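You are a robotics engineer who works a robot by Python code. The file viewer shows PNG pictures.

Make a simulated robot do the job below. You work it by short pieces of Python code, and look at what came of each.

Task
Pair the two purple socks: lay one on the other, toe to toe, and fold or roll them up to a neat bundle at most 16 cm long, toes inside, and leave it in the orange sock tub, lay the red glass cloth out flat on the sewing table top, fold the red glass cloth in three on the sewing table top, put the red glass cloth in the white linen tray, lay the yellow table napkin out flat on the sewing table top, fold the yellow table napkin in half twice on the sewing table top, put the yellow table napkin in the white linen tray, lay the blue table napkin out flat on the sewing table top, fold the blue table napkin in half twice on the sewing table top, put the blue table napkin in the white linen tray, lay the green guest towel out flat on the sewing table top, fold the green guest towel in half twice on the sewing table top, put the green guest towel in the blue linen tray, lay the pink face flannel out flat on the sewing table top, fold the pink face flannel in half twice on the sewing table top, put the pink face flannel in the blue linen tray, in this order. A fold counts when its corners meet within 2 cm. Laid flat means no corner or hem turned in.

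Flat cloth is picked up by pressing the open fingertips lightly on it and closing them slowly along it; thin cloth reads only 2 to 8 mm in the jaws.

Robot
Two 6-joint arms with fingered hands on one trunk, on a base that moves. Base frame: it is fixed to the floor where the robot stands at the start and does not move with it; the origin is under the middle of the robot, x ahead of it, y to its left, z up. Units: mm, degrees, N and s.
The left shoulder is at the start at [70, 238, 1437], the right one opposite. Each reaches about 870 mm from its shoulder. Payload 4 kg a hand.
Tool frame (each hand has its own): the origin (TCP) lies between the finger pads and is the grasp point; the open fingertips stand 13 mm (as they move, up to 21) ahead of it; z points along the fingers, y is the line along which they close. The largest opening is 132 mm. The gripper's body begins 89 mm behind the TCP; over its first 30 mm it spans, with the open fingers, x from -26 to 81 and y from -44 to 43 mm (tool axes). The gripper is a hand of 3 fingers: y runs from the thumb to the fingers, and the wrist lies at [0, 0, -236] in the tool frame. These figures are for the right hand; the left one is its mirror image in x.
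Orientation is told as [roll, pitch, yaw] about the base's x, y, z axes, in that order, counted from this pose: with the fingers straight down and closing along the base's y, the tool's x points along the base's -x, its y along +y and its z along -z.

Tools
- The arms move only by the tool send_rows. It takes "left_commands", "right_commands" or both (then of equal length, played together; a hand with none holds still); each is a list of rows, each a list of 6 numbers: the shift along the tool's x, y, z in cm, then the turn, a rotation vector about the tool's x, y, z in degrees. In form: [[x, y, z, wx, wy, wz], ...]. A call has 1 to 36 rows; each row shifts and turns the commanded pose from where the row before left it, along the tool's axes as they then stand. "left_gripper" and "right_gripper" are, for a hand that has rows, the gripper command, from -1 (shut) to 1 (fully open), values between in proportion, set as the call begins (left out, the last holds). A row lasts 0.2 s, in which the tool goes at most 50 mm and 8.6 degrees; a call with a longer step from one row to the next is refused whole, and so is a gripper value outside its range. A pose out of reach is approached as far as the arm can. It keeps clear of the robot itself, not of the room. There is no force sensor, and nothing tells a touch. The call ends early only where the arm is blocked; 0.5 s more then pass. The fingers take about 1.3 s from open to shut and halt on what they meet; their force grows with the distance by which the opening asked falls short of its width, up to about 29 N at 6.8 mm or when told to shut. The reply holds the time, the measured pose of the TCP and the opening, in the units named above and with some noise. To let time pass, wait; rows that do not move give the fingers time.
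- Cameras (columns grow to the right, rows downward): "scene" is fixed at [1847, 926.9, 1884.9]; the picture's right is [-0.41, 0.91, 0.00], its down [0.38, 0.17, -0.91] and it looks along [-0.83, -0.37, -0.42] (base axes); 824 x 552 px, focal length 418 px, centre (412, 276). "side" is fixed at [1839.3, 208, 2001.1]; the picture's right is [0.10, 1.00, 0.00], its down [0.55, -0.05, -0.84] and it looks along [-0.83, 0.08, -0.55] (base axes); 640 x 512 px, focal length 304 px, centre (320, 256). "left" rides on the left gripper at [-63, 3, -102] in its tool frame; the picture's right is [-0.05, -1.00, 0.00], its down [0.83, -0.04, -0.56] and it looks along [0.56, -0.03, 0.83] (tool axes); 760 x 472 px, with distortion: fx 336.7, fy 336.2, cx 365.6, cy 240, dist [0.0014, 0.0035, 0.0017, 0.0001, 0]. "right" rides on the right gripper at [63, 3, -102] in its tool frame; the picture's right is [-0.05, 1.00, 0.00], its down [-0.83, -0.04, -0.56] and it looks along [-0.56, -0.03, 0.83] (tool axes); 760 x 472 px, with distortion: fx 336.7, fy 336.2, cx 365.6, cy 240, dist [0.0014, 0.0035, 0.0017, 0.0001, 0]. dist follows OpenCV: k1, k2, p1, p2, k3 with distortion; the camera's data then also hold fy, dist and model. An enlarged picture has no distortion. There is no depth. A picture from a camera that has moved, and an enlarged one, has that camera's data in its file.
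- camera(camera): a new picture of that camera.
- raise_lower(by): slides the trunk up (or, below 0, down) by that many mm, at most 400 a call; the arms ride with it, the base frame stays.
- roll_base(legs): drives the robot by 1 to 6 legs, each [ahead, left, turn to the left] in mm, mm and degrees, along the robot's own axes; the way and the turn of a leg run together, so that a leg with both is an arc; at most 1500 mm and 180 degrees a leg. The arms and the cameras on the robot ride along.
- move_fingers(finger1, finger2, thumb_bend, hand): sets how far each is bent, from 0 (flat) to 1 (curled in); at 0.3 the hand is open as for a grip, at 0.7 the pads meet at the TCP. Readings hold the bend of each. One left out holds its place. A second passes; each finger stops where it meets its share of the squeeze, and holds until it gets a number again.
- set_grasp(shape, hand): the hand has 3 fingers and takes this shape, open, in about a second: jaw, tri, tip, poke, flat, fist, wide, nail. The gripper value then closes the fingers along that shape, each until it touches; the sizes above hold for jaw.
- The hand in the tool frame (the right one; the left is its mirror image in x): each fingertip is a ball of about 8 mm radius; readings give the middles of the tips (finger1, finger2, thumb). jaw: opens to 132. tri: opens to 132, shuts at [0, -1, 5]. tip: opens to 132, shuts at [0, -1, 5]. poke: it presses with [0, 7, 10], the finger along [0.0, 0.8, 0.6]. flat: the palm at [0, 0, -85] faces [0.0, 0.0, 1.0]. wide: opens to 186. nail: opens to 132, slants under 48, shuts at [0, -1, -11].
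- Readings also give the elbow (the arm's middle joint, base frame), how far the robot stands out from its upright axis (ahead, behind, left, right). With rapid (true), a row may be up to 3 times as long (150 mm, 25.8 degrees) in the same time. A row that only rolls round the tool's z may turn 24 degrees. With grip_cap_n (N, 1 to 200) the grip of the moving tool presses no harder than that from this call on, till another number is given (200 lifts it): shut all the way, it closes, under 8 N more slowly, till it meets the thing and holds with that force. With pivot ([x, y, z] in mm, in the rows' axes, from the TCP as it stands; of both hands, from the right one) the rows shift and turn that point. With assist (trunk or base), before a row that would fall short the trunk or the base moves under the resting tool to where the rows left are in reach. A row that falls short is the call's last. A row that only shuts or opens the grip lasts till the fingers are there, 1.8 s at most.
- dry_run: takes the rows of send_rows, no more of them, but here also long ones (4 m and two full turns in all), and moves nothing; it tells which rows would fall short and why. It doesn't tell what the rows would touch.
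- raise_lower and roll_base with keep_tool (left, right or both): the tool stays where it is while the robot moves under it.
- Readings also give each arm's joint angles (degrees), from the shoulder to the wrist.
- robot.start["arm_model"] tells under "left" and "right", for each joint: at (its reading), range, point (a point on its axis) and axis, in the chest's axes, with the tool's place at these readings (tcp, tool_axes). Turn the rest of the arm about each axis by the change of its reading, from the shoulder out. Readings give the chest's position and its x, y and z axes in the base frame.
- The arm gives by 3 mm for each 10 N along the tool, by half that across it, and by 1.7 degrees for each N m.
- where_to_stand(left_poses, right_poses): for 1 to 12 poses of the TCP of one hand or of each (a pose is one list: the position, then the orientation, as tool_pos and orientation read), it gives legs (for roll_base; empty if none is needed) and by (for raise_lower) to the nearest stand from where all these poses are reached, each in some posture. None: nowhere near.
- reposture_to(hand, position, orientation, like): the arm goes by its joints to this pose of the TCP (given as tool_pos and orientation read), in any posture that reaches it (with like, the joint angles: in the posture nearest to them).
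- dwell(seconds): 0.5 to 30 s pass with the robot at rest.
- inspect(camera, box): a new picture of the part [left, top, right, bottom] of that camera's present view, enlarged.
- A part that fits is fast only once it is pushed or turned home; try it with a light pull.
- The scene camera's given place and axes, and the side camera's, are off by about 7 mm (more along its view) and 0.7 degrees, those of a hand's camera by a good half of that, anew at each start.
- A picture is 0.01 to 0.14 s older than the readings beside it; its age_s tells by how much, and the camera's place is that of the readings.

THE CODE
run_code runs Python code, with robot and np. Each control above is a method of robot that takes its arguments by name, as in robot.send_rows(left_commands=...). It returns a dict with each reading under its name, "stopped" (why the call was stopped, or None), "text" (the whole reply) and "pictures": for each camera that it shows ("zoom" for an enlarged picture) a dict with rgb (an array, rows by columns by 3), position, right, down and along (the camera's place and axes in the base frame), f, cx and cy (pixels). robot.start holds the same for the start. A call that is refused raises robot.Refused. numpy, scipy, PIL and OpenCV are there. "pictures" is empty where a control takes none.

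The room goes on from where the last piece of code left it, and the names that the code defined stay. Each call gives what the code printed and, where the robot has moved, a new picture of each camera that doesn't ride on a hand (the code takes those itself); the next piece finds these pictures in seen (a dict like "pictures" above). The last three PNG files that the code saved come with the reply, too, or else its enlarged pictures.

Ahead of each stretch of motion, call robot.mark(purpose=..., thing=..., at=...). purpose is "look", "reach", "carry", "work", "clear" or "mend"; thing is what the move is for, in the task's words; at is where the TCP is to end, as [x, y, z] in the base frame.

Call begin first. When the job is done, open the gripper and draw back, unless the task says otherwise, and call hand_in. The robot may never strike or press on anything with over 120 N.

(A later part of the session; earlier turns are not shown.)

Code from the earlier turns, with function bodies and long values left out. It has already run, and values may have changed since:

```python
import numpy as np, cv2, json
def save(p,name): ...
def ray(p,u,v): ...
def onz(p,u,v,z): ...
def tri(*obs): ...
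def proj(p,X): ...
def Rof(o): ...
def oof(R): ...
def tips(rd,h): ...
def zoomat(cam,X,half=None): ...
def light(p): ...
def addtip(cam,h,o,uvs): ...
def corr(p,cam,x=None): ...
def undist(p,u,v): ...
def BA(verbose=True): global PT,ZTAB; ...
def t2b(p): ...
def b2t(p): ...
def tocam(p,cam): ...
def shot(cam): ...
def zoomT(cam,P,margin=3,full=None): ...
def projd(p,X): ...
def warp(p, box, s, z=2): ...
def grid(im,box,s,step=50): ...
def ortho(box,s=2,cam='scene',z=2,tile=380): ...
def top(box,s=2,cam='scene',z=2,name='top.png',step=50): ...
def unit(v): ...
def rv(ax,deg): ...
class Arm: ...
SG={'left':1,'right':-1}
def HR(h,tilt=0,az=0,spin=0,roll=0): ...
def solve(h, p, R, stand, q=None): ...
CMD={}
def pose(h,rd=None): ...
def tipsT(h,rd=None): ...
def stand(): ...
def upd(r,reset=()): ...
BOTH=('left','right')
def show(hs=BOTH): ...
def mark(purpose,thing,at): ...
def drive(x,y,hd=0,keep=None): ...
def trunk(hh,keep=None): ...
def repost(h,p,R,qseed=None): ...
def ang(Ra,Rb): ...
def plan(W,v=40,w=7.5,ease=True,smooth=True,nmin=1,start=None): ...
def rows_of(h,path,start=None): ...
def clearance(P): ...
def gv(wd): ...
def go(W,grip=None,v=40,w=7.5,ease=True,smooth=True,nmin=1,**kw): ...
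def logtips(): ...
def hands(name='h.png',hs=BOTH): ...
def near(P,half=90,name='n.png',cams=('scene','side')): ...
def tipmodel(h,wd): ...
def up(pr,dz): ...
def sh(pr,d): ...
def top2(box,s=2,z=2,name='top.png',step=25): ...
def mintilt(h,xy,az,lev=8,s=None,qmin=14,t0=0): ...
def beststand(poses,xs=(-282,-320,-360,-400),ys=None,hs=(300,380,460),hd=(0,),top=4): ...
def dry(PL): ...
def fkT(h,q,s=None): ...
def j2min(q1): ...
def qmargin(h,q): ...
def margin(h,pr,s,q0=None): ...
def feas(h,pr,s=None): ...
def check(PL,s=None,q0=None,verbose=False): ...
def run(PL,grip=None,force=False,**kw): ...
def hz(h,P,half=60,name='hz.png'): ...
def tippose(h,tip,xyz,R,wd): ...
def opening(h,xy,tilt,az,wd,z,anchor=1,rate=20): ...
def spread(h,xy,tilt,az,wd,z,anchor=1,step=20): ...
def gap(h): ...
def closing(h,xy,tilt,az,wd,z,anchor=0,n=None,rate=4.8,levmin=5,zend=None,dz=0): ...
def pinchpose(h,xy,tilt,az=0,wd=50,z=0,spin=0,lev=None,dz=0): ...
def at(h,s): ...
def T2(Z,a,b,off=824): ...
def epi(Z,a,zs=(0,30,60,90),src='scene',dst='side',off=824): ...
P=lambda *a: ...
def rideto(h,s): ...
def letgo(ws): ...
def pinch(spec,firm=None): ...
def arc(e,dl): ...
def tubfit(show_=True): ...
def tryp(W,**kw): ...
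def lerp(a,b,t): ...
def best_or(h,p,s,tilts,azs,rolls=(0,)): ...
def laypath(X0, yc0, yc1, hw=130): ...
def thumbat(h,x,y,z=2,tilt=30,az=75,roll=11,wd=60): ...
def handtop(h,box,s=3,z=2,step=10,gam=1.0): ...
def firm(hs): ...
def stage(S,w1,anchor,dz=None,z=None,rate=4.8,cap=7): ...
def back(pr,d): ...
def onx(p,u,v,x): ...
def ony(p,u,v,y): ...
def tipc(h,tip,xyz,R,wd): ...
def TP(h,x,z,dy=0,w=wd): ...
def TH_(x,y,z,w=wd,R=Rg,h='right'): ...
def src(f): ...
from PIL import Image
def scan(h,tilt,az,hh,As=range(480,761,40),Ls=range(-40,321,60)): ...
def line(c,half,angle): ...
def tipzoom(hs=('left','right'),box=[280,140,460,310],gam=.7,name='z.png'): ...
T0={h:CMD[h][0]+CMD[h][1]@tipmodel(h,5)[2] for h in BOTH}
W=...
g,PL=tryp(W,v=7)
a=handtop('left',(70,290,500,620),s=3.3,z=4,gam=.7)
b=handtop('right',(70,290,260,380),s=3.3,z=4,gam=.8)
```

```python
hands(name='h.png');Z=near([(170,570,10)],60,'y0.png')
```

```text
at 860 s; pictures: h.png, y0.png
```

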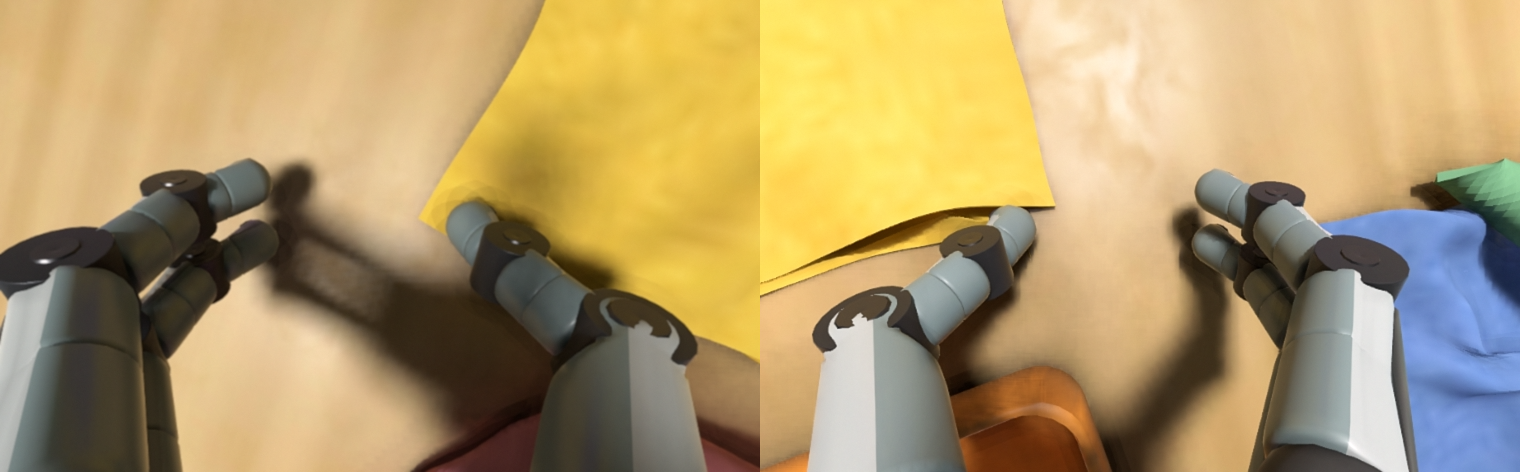

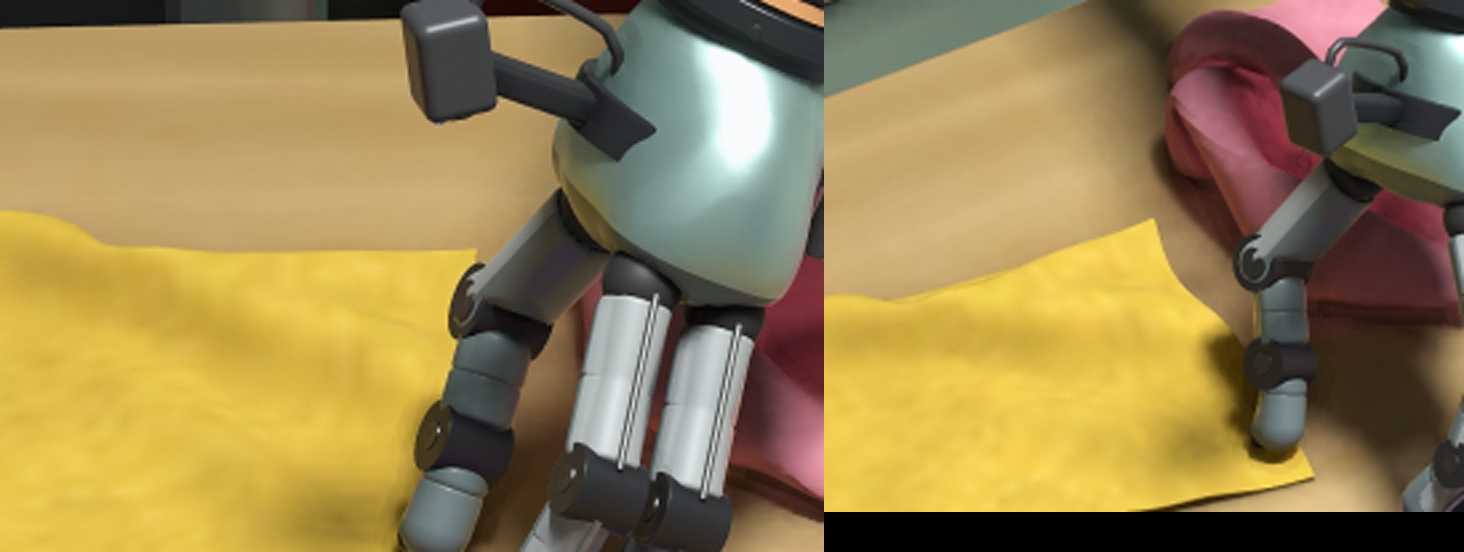

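```python
Rl=HR('left',42,88,85,0)
W={'left':[thumbat('left',255,574,22),(np.array([235,600,70]),HR('left',36,82,40,5)),tipc('left',2,(172,612,52),Rl,36)]}
g,PL=tryp(W,v=22,w=8)
check(PL,verbose=True)
if g:
    run(PL,grip={'left':36});show(['left']);print(tipsT('left'))
    Pl=shot('left');Image.fromarray((255*(Pl['rgb']/255.)**.8).astype('uint8')).save('h.png');top2((20,330,250,640),s=1.9,z=4,name='top.png')
```

```text
left rows 14 ikerr 0.0 clear 156 maxdq 7 min|q5| 77 margins [107.  21.  29. 113.  12.  97.] q [  41.    9.   65.   51. -103.  -75.]
left tcp [173.1 595.2  72.8] err [-1.8  0.4 -0.2] ang 0.4 w 37.1 tipz [78.2 77.7 44.1] q [  40.   10.   68.   51. -104.  -73.]
stand [-441.1  444.6   -0.5  402.8] t 863.4
[[164.3 571.3  86.2]
 [187.8 573.2  85.7]
 [170.4 612.4  52.1]]
at 863 s; pictures: scene, side, h.png, top.png
```

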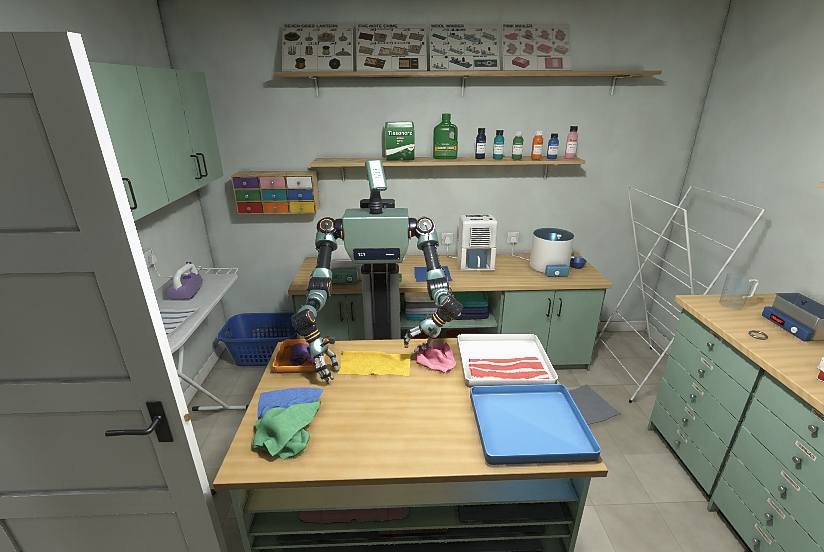

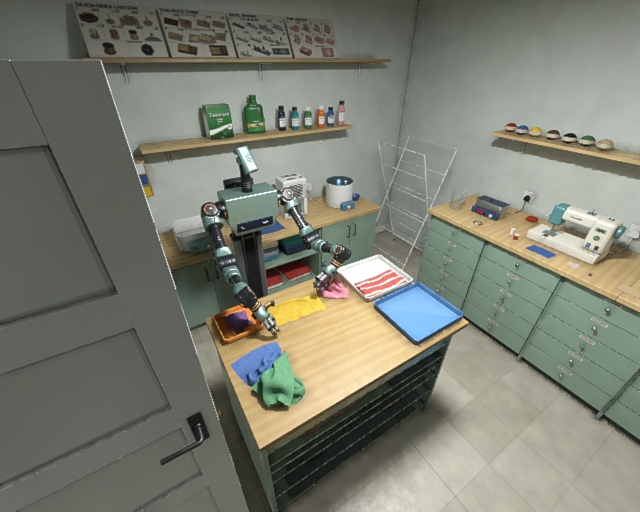

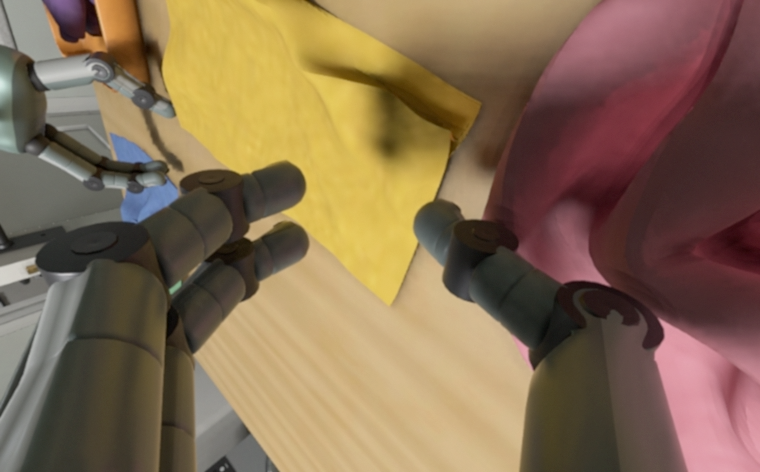

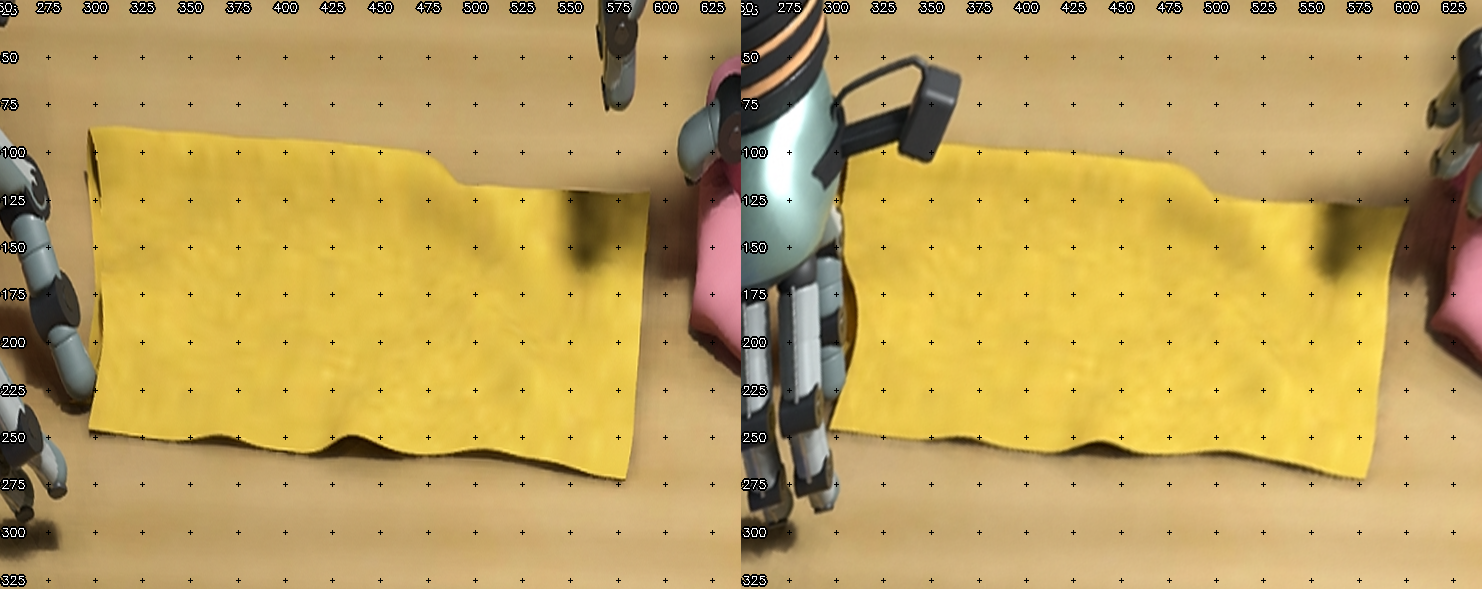

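```python
r=robot.inspect(camera='left',box=[330,50,530,230]);Pz=tocam(r['pictures']['zoom'],'left')
Image.fromarray((255*(Pz['rgb']/255.)**.9).astype('uint8')).save('z.png')
for nm,(u,v) in {'lower lip':(481,102),'upper lip':(451,131),'corner':(391,304)}.items():
    print(nm,[onz(Pl,u,v,z).round() for z in (3,10,22)])
```

```text
lower lip [array([133., 591.,   3.]), array([131., 593.,  10.]), array([129., 598.,  22.])]
upper lip [array([148., 582.,   3.]), array([146., 585.,  10.]), array([143., 591.,  22.])]
corner [array([264., 578.,   3.]), array([256., 582.,  10.]), array([243., 588.,  22.])]
at 863 s; pictures: z.png
```

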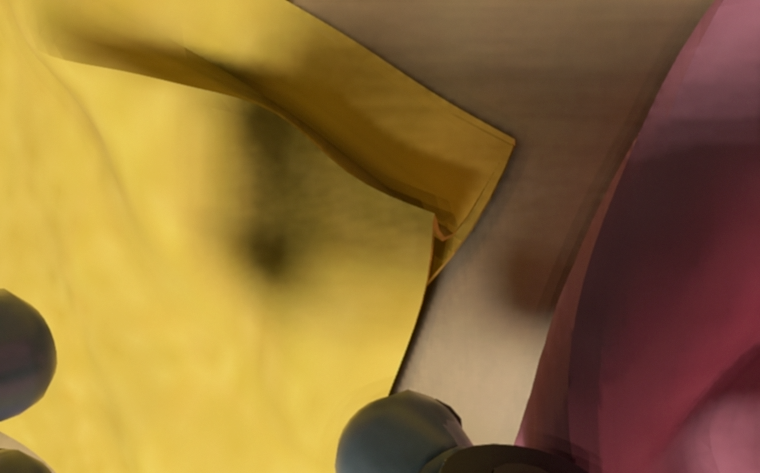

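```python
Rl=HR('left',34,88,85,0)
W={'left':[tipc('left',2,(167,601,30),Rl,36),tipc('left',2,(167,600,12.5),Rl,36)]}
g,PL=tryp(W,v=[12,7],w=6)
if g:
    run(PL);show(['left']);print(tipsT('left'))
    tipzoom(('left',),box=[300,90,560,300],gam=.8);Z=near([(170,590,10)],55,'y0.png')
```

```text
left tcp [170.  579.9  29.8] err [-0.1 -0.1 -1.1] ang 0.4 w 37.1 tipz [31.8 31.5  3.7] q [  38.    4.   68.   38. -102.  -76.]
stand [-441.2  444.3   -0.5  402.8] t 864.9
[[161.  554.4  39.8]
 [184.6 556.3  39.5]
 [167.3 599.9  11.7]]
at 865 s; pictures: scene, side, z.png, y0.png
```

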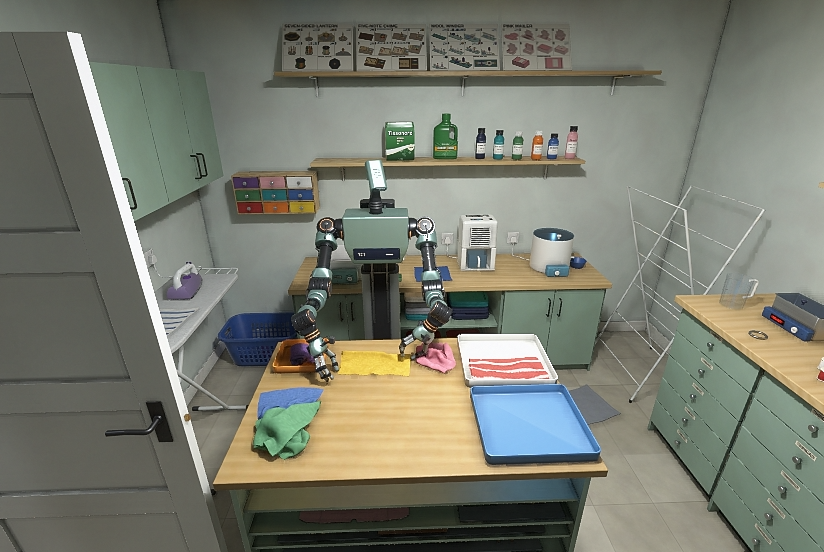

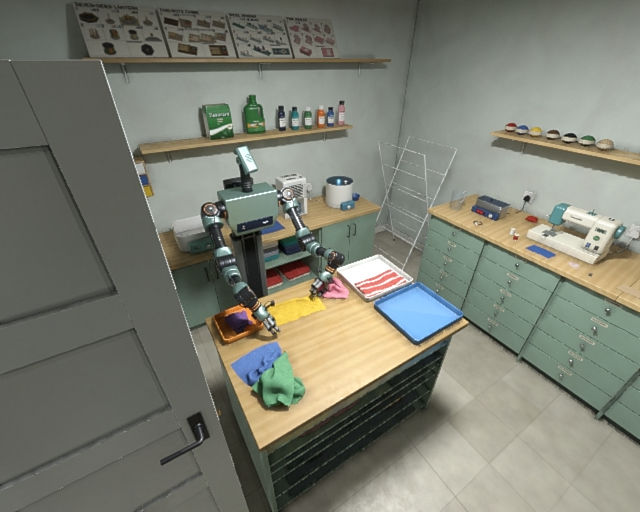

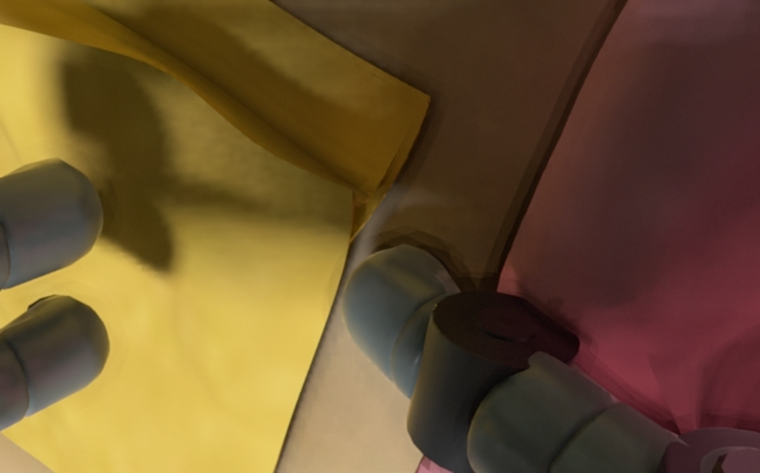

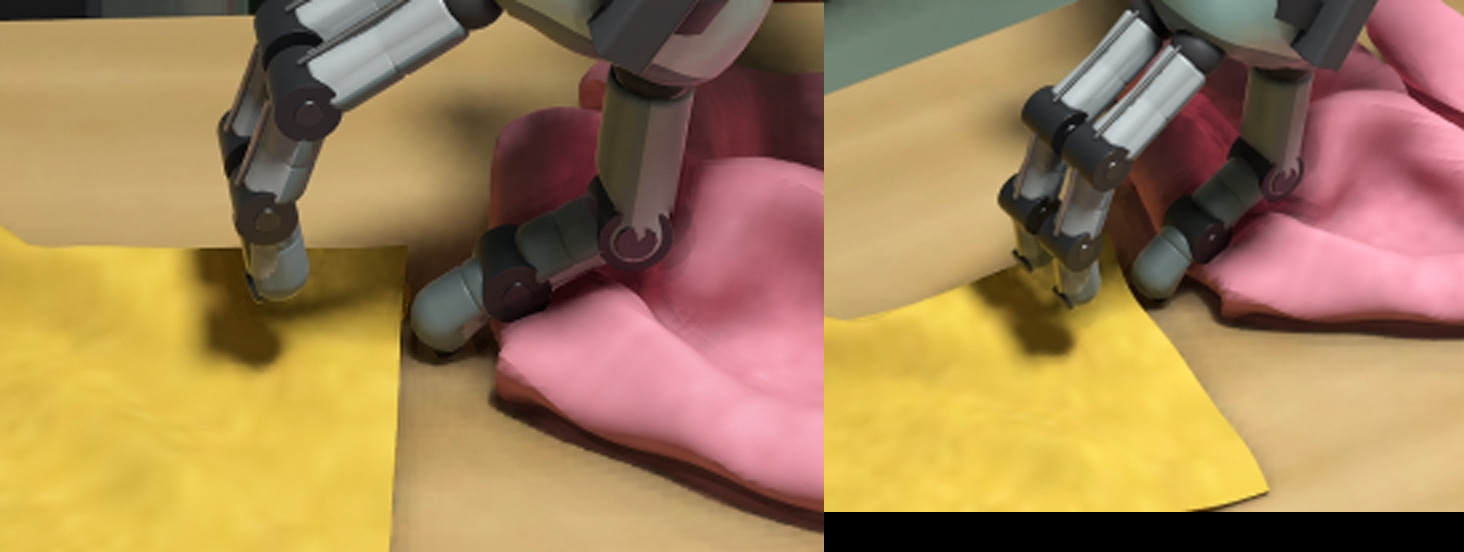

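```python
r=robot.inspect(camera='left',box=[300,90,560,300]);Pz2=tocam(r['pictures']['zoom'],'left')
print('upper lip',tri((Pz2,353,190),(Pz,434,212)))
print('lower lip',tri((Pz2,429,95),(Pz,515,141)))
Zs=Z['scene']
# top edge: scene px column ~ (405,250)->(390,550)
E=np.array([(353,190),(351,240),(335,300),(310,370),(275,470)],float);tt=np.linspace(0,4,200);HL=np.stack([np.interp(tt,range(5),E[:,j]) for j in range(2)],1)
for u,v in [(403,290),(401,330),(399,370),(396,420)]:
    print(min((tri((Zs,u,v),(Pz2,a,b)) for a,b in HL),key=lambda r:r[1][0]))
```

```text
upper lip (array([142.8, 590.1,  22.4]), [0.6, 0.6])
lower lip (array([134.8, 588. ,  -3.7]), [0.5, 0.5])
(array([159.8, 589.4,  16.7]), [0.0, 0.0])
(array([175.3, 588.3,  15.2]), [0.0, 0.0])
(array([191.5, 587.2,  14.4]), [0.0, 0.0])
(array([208.1, 585.6,  11.1]), [0.3, 0.3])
at 865 s; pictures: 2141_zoom.png
```

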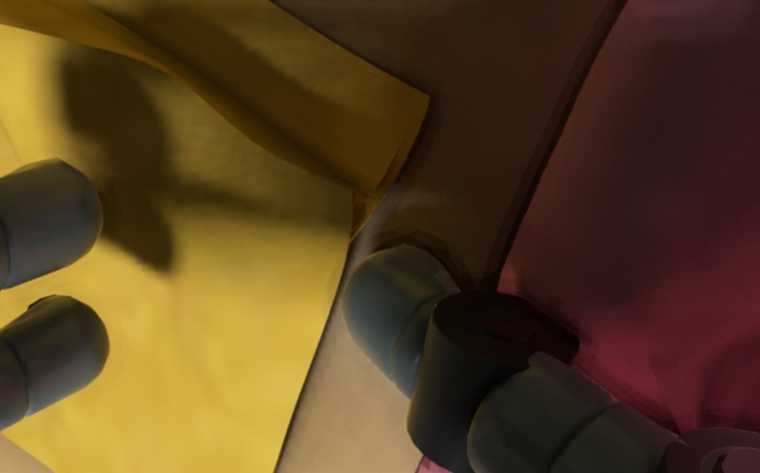

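```python
L=[tipc('left',2,q,Rl,36) for q in [(167,600,9.6),(167,596,9.4),(167,592,10.5),(167,588,13),(167,583,16),(167,577,18.5),(167,571,20)]]
run({'left':L});print(tipsT('left'))
tipzoom(('left',),box=[300,90,560,300],gam=.8);Z=near([(170,580,10)],60,'y0.png')
```

```text
[[159.1 525.7  48.8]
 [182.7 527.6  48.5]
 [165.4 571.2  20.7]]
at 867 s; pictures: scene, side, z.png, y0.png
```

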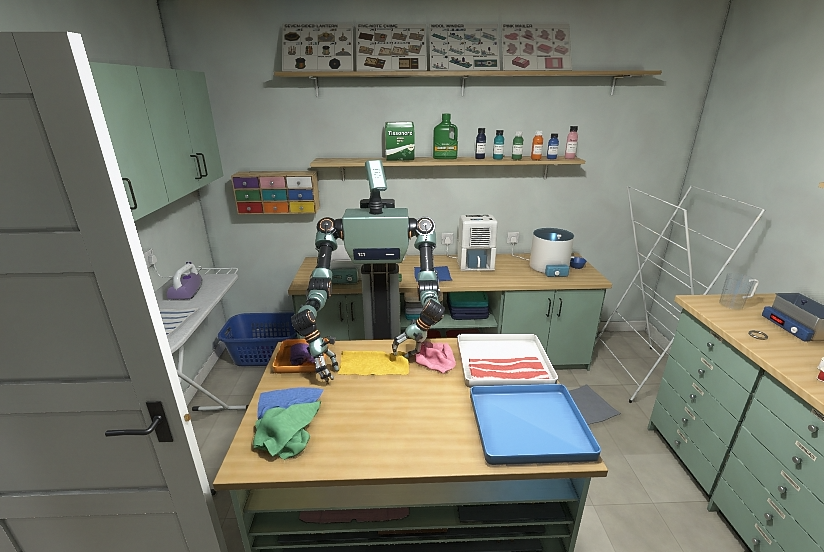

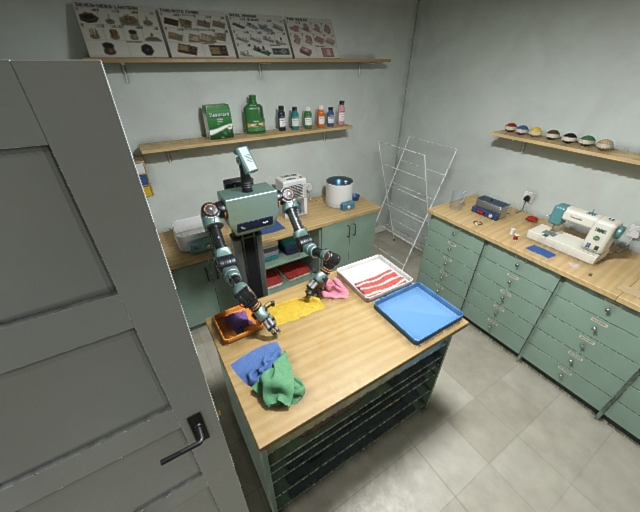

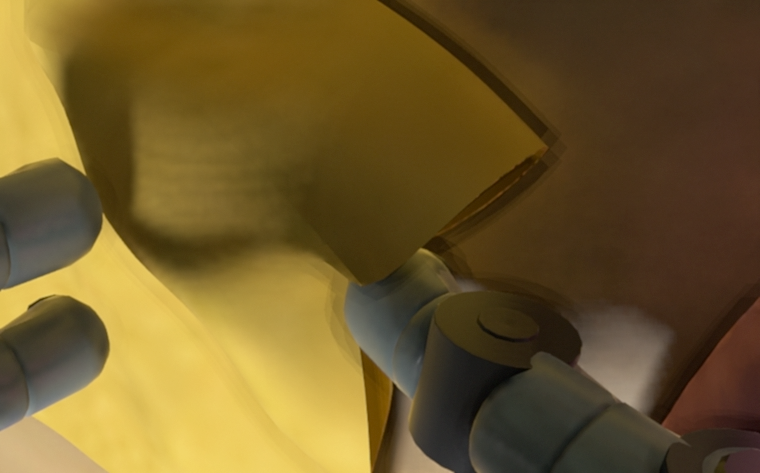

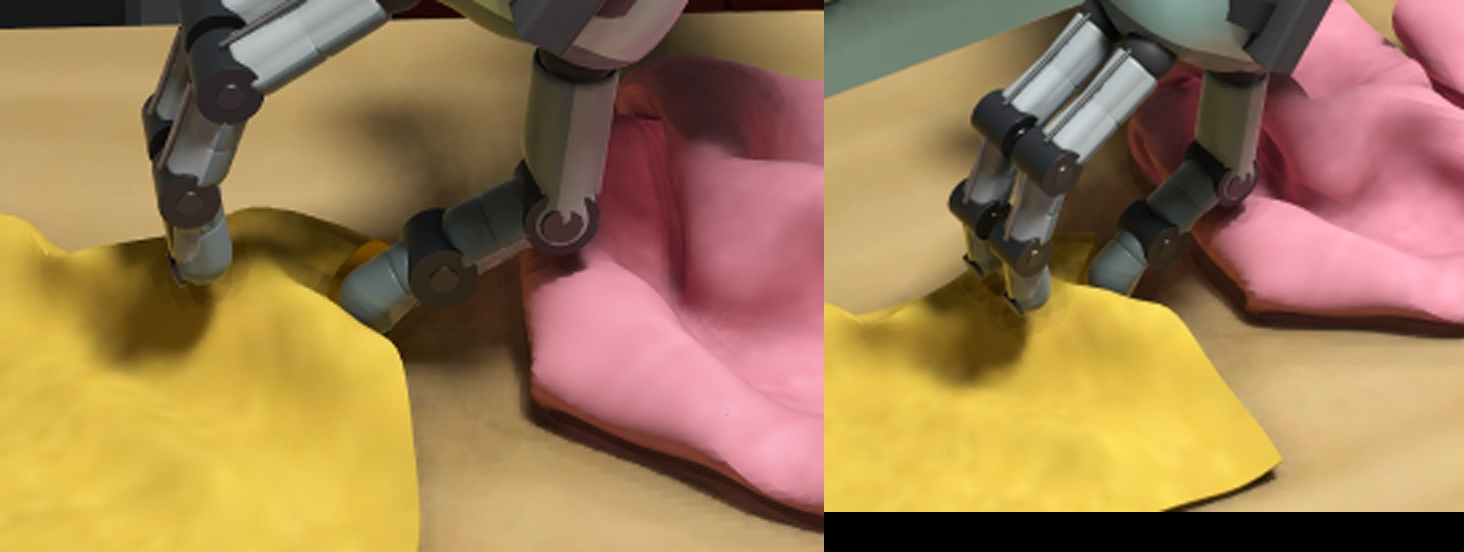

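```python
Pl=shot('left');Image.fromarray((255*(Pl['rgb']/255.)**.6).astype('uint8')).save('h.png');top2((60,330,380,640),s=2.7,z=4,name='top.png')
```

```text
at 867 s; pictures: h.png, top.png
```

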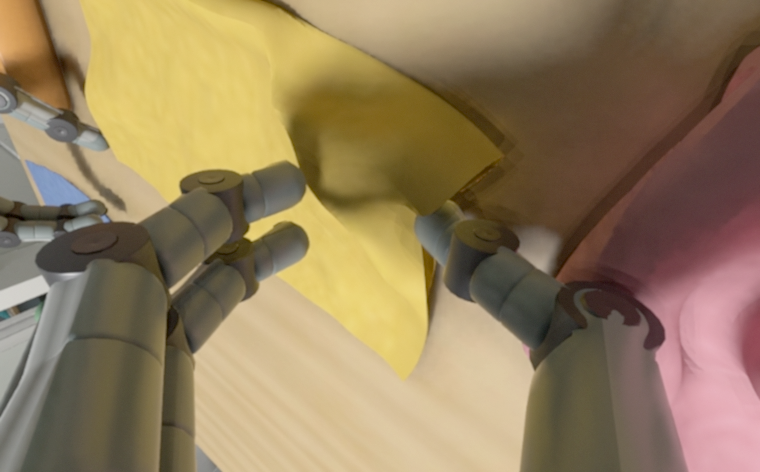

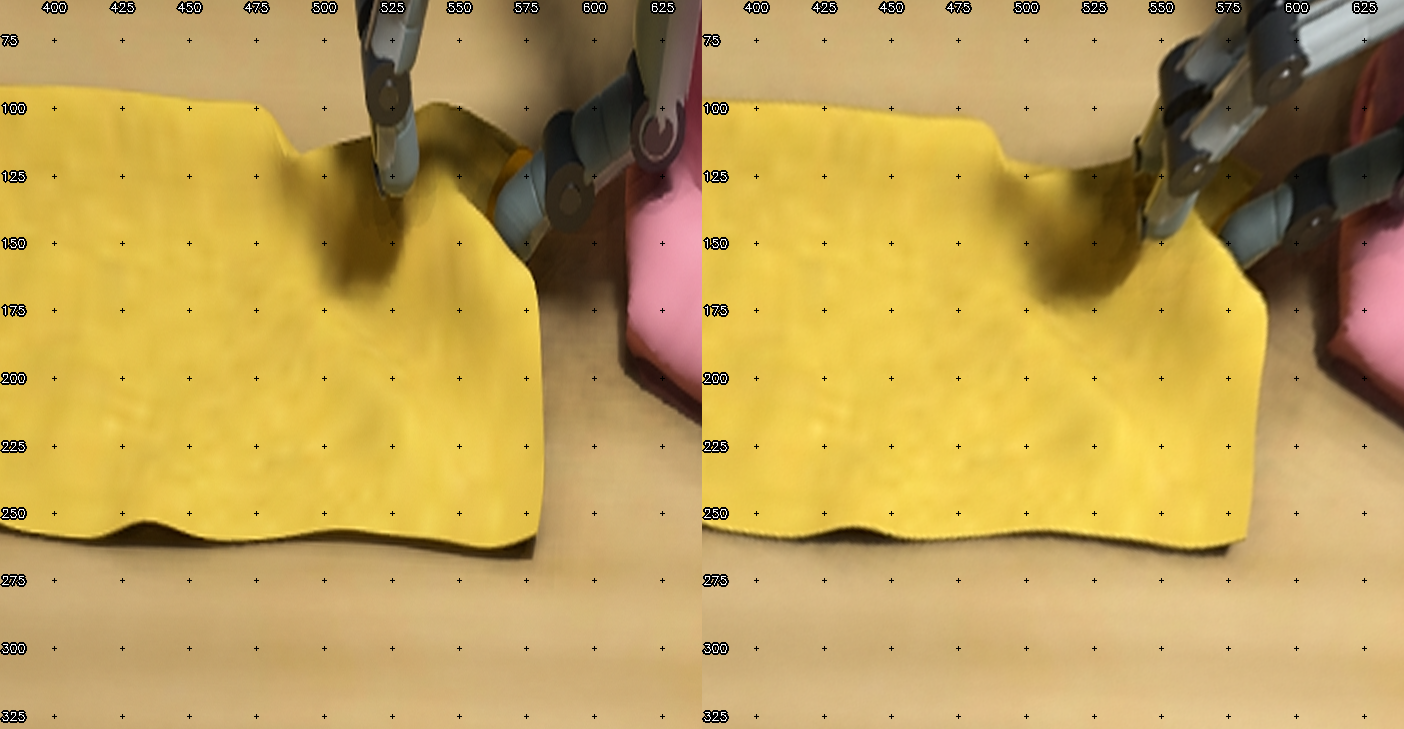

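```python
g,PL=tryp({'left':[tipc('left',2,q,Rl,36) for q in [(156,569,16),(145,569,14),(136,573,13)]]},v=6)
run(PL);print(tipsT('left'))
Pl=shot('left');Image.fromarray((255*(Pl['rgb']/255.)**.6).astype('uint8')).save('h.png');top2((60,330,380,640),s=2.7,z=4,name='top.png')
```

```text
[[128.7 528.3  39.7]
 [152.2 530.2  39.4]
 [134.9 573.8  11.6]]
at 869 s; pictures: scene, side, h.png, top.png
```

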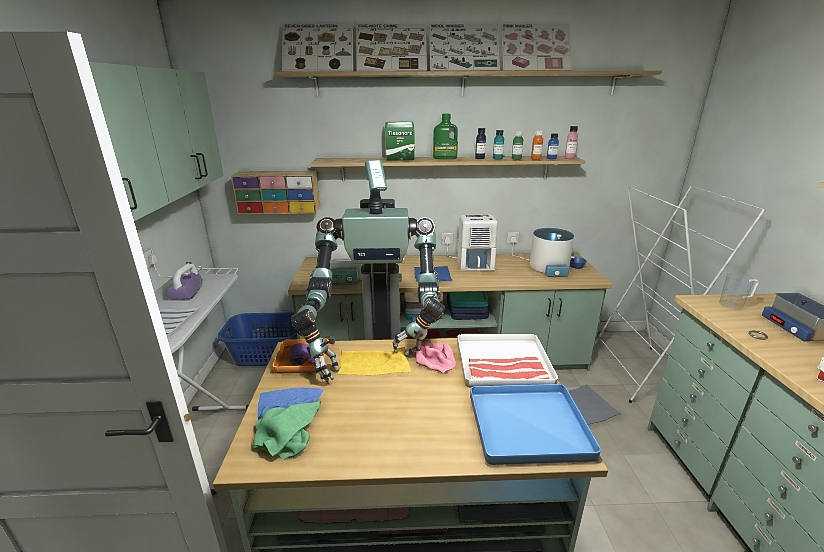

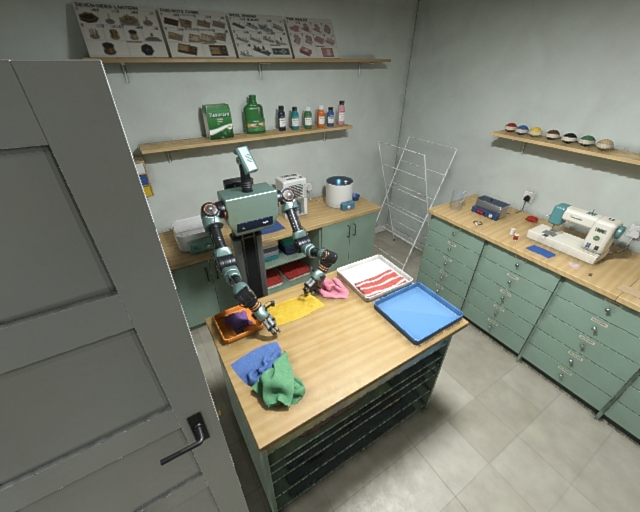

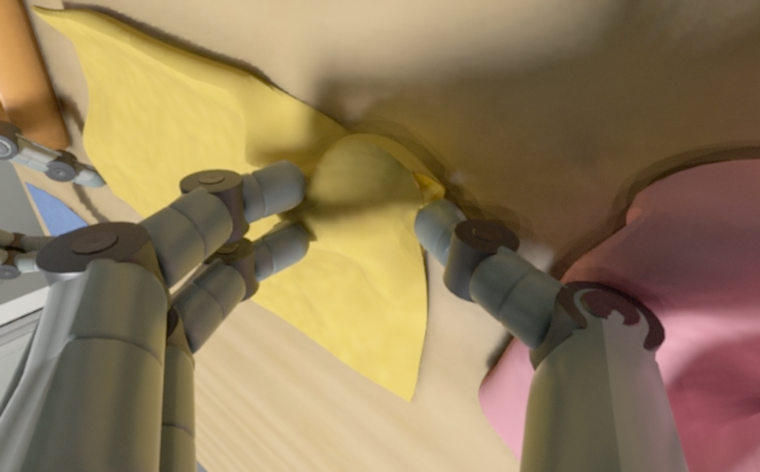

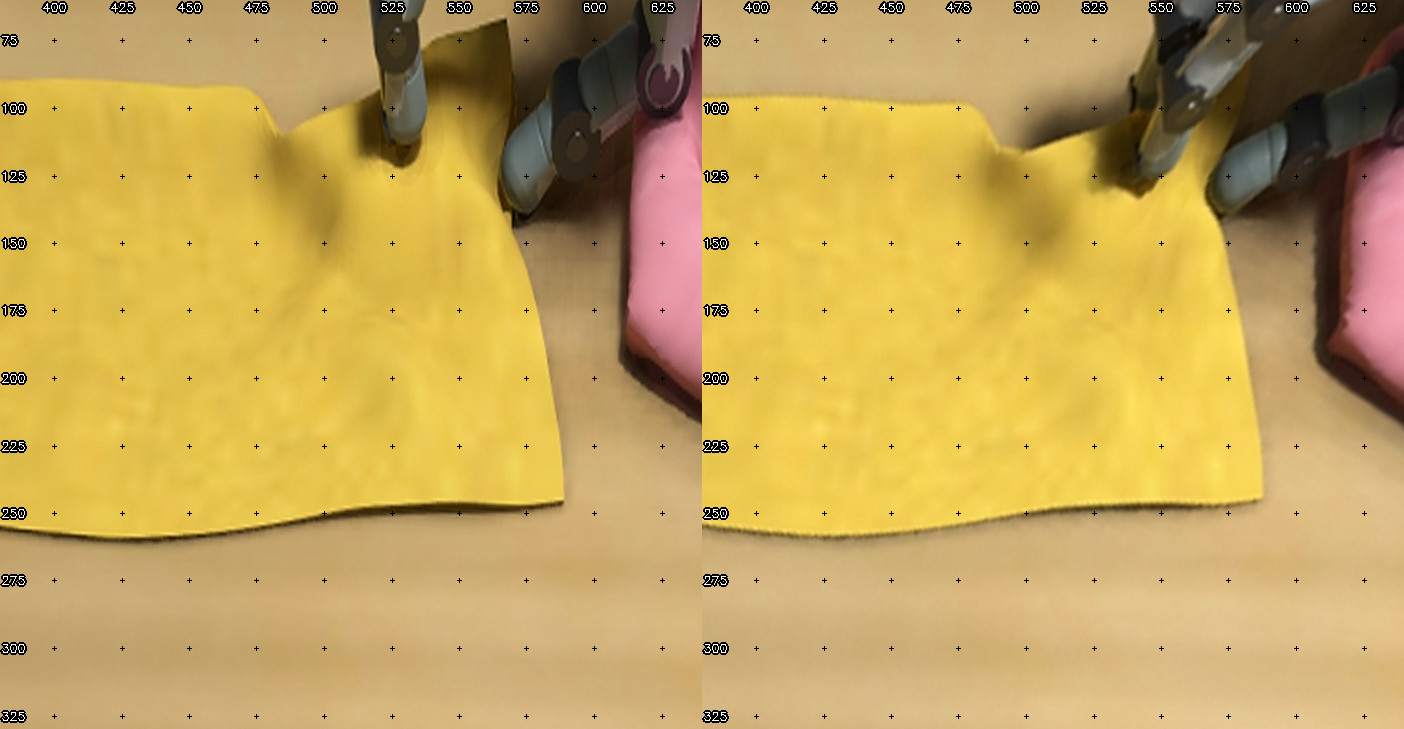

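```python
W={'left':[tipc('left',2,q,Rl,36) for q in [(137,586,14),(138,602,18),(142,612,50)]],
   'right':[thumbat('right',228.5,292,4),thumbat('right',228,290,14),thumbat('right',222,286,45)]}
g,PL=tryp(W,v=[7,8,16])
run(PL);print(tipsT('left'))
Pl=shot('left');Image.fromarray((255*(Pl['rgb']/255.)**.8).astype('uint8')).save('h.png');top2((40,300,260,620),s=2,z=4,name='top.png');Z=near([(170,440,15)],140,'y0.png')
```

```text
[[134.5 565.9  75.8]
 [158.1 567.8  75.5]
 [140.7 611.5  47.8]]
at 871 s; pictures: scene, side, h.png, top.png, y0.png
```

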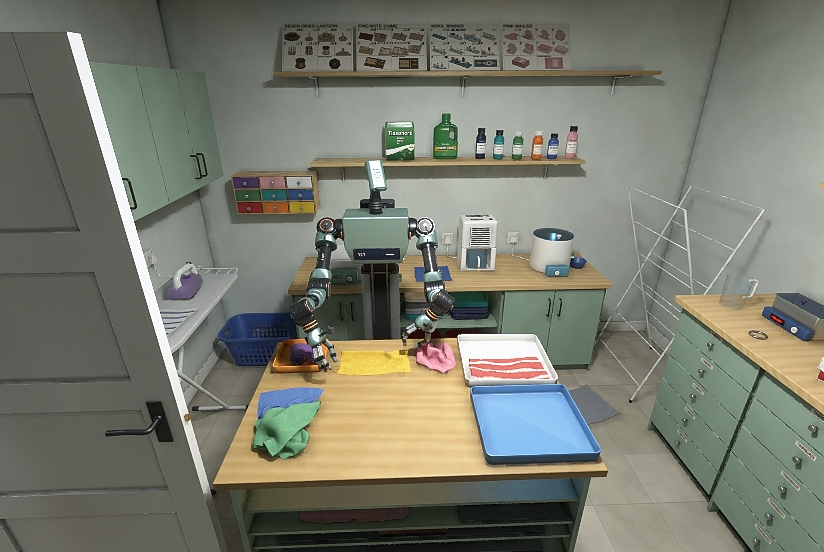

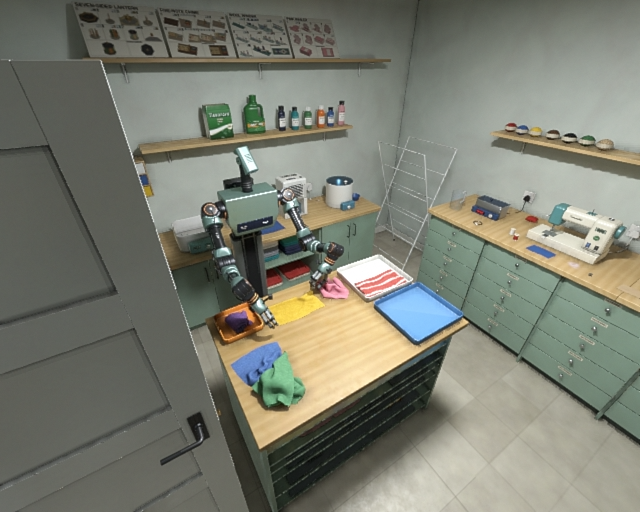

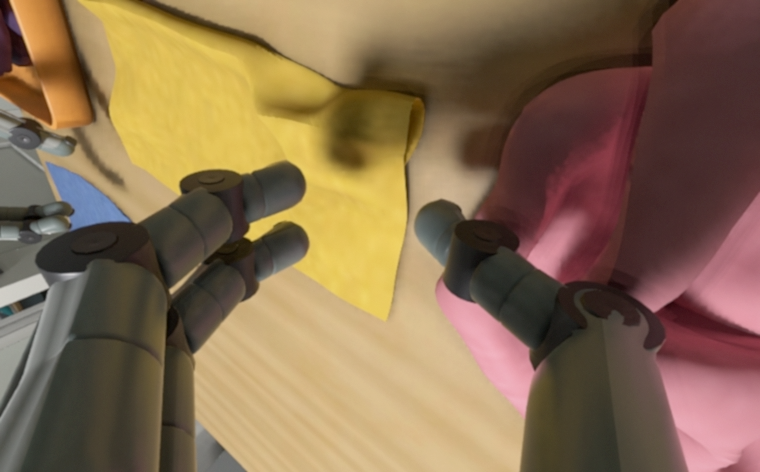

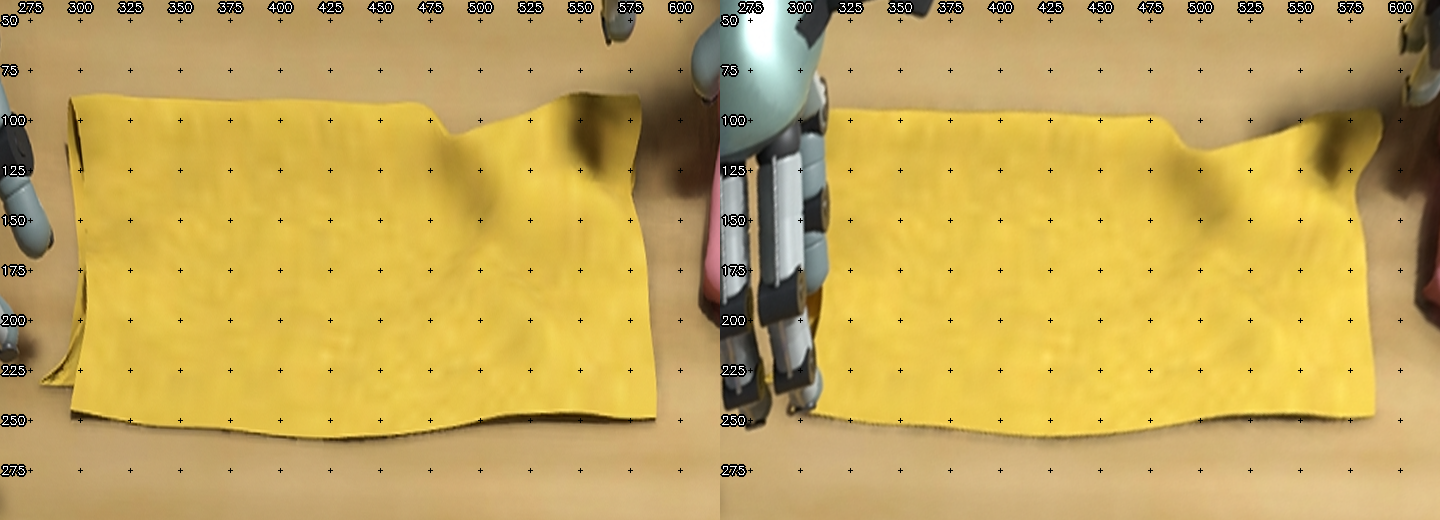

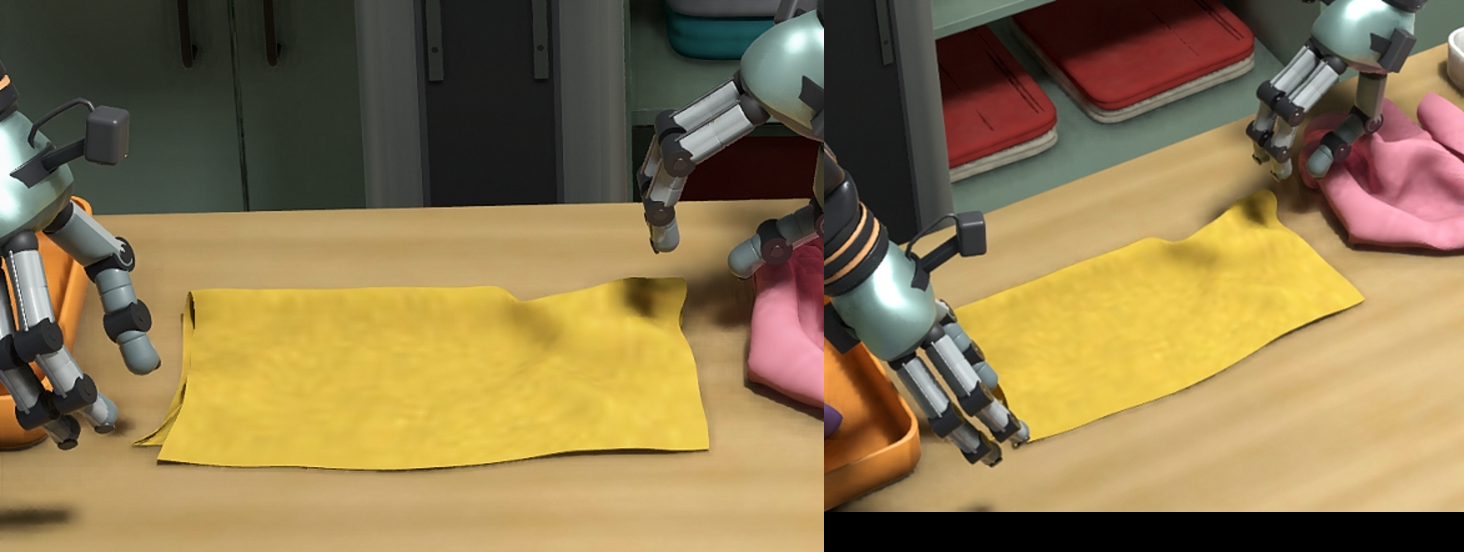

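```python
hl=CMD['left']
W={'right':[thumbat('right',241,302,14),thumbat('right',241,302,1.5)],'left':[(np.array([150,610,95]),HR('left',34,86,55,0)),(np.array([150,620,110]),HR('left',34,86,40,0))]}
g,PL=tryp(W,v=[14,5],w=8);run(PL)
g,PL=tryp({'right':[thumbat('right',240,289,1.5),thumbat('right',235,286,2)]},v=5);run(PL)
g,PL=tryp({'right':[thumbat('right',235,286,14),thumbat('right',230,290,42)]},v=[7,16]);run(PL)
show(['right'])
b=handtop('right',(120,290,260,400),s=4,z=4,gam=.9);Image.fromarray(b).save('h.png');top2((40,300,260,620),s=2,z=4,name='top.png');Z=near([(240,575,5)],45,'y0.png')
```

```text
right tcp [266.6 279.5  59.3] err [ 0.8  1.3 -1.6] ang 0.1 w 59.3 tipz [60.1 47.3 41. ] q [ 48.   3.  57.  29. -87.  13.]
stand [-438.8  444.5   -0.5  402.8] t 876.7
at 877 s; pictures: scene, side, h.png, top.png, y0.png
```

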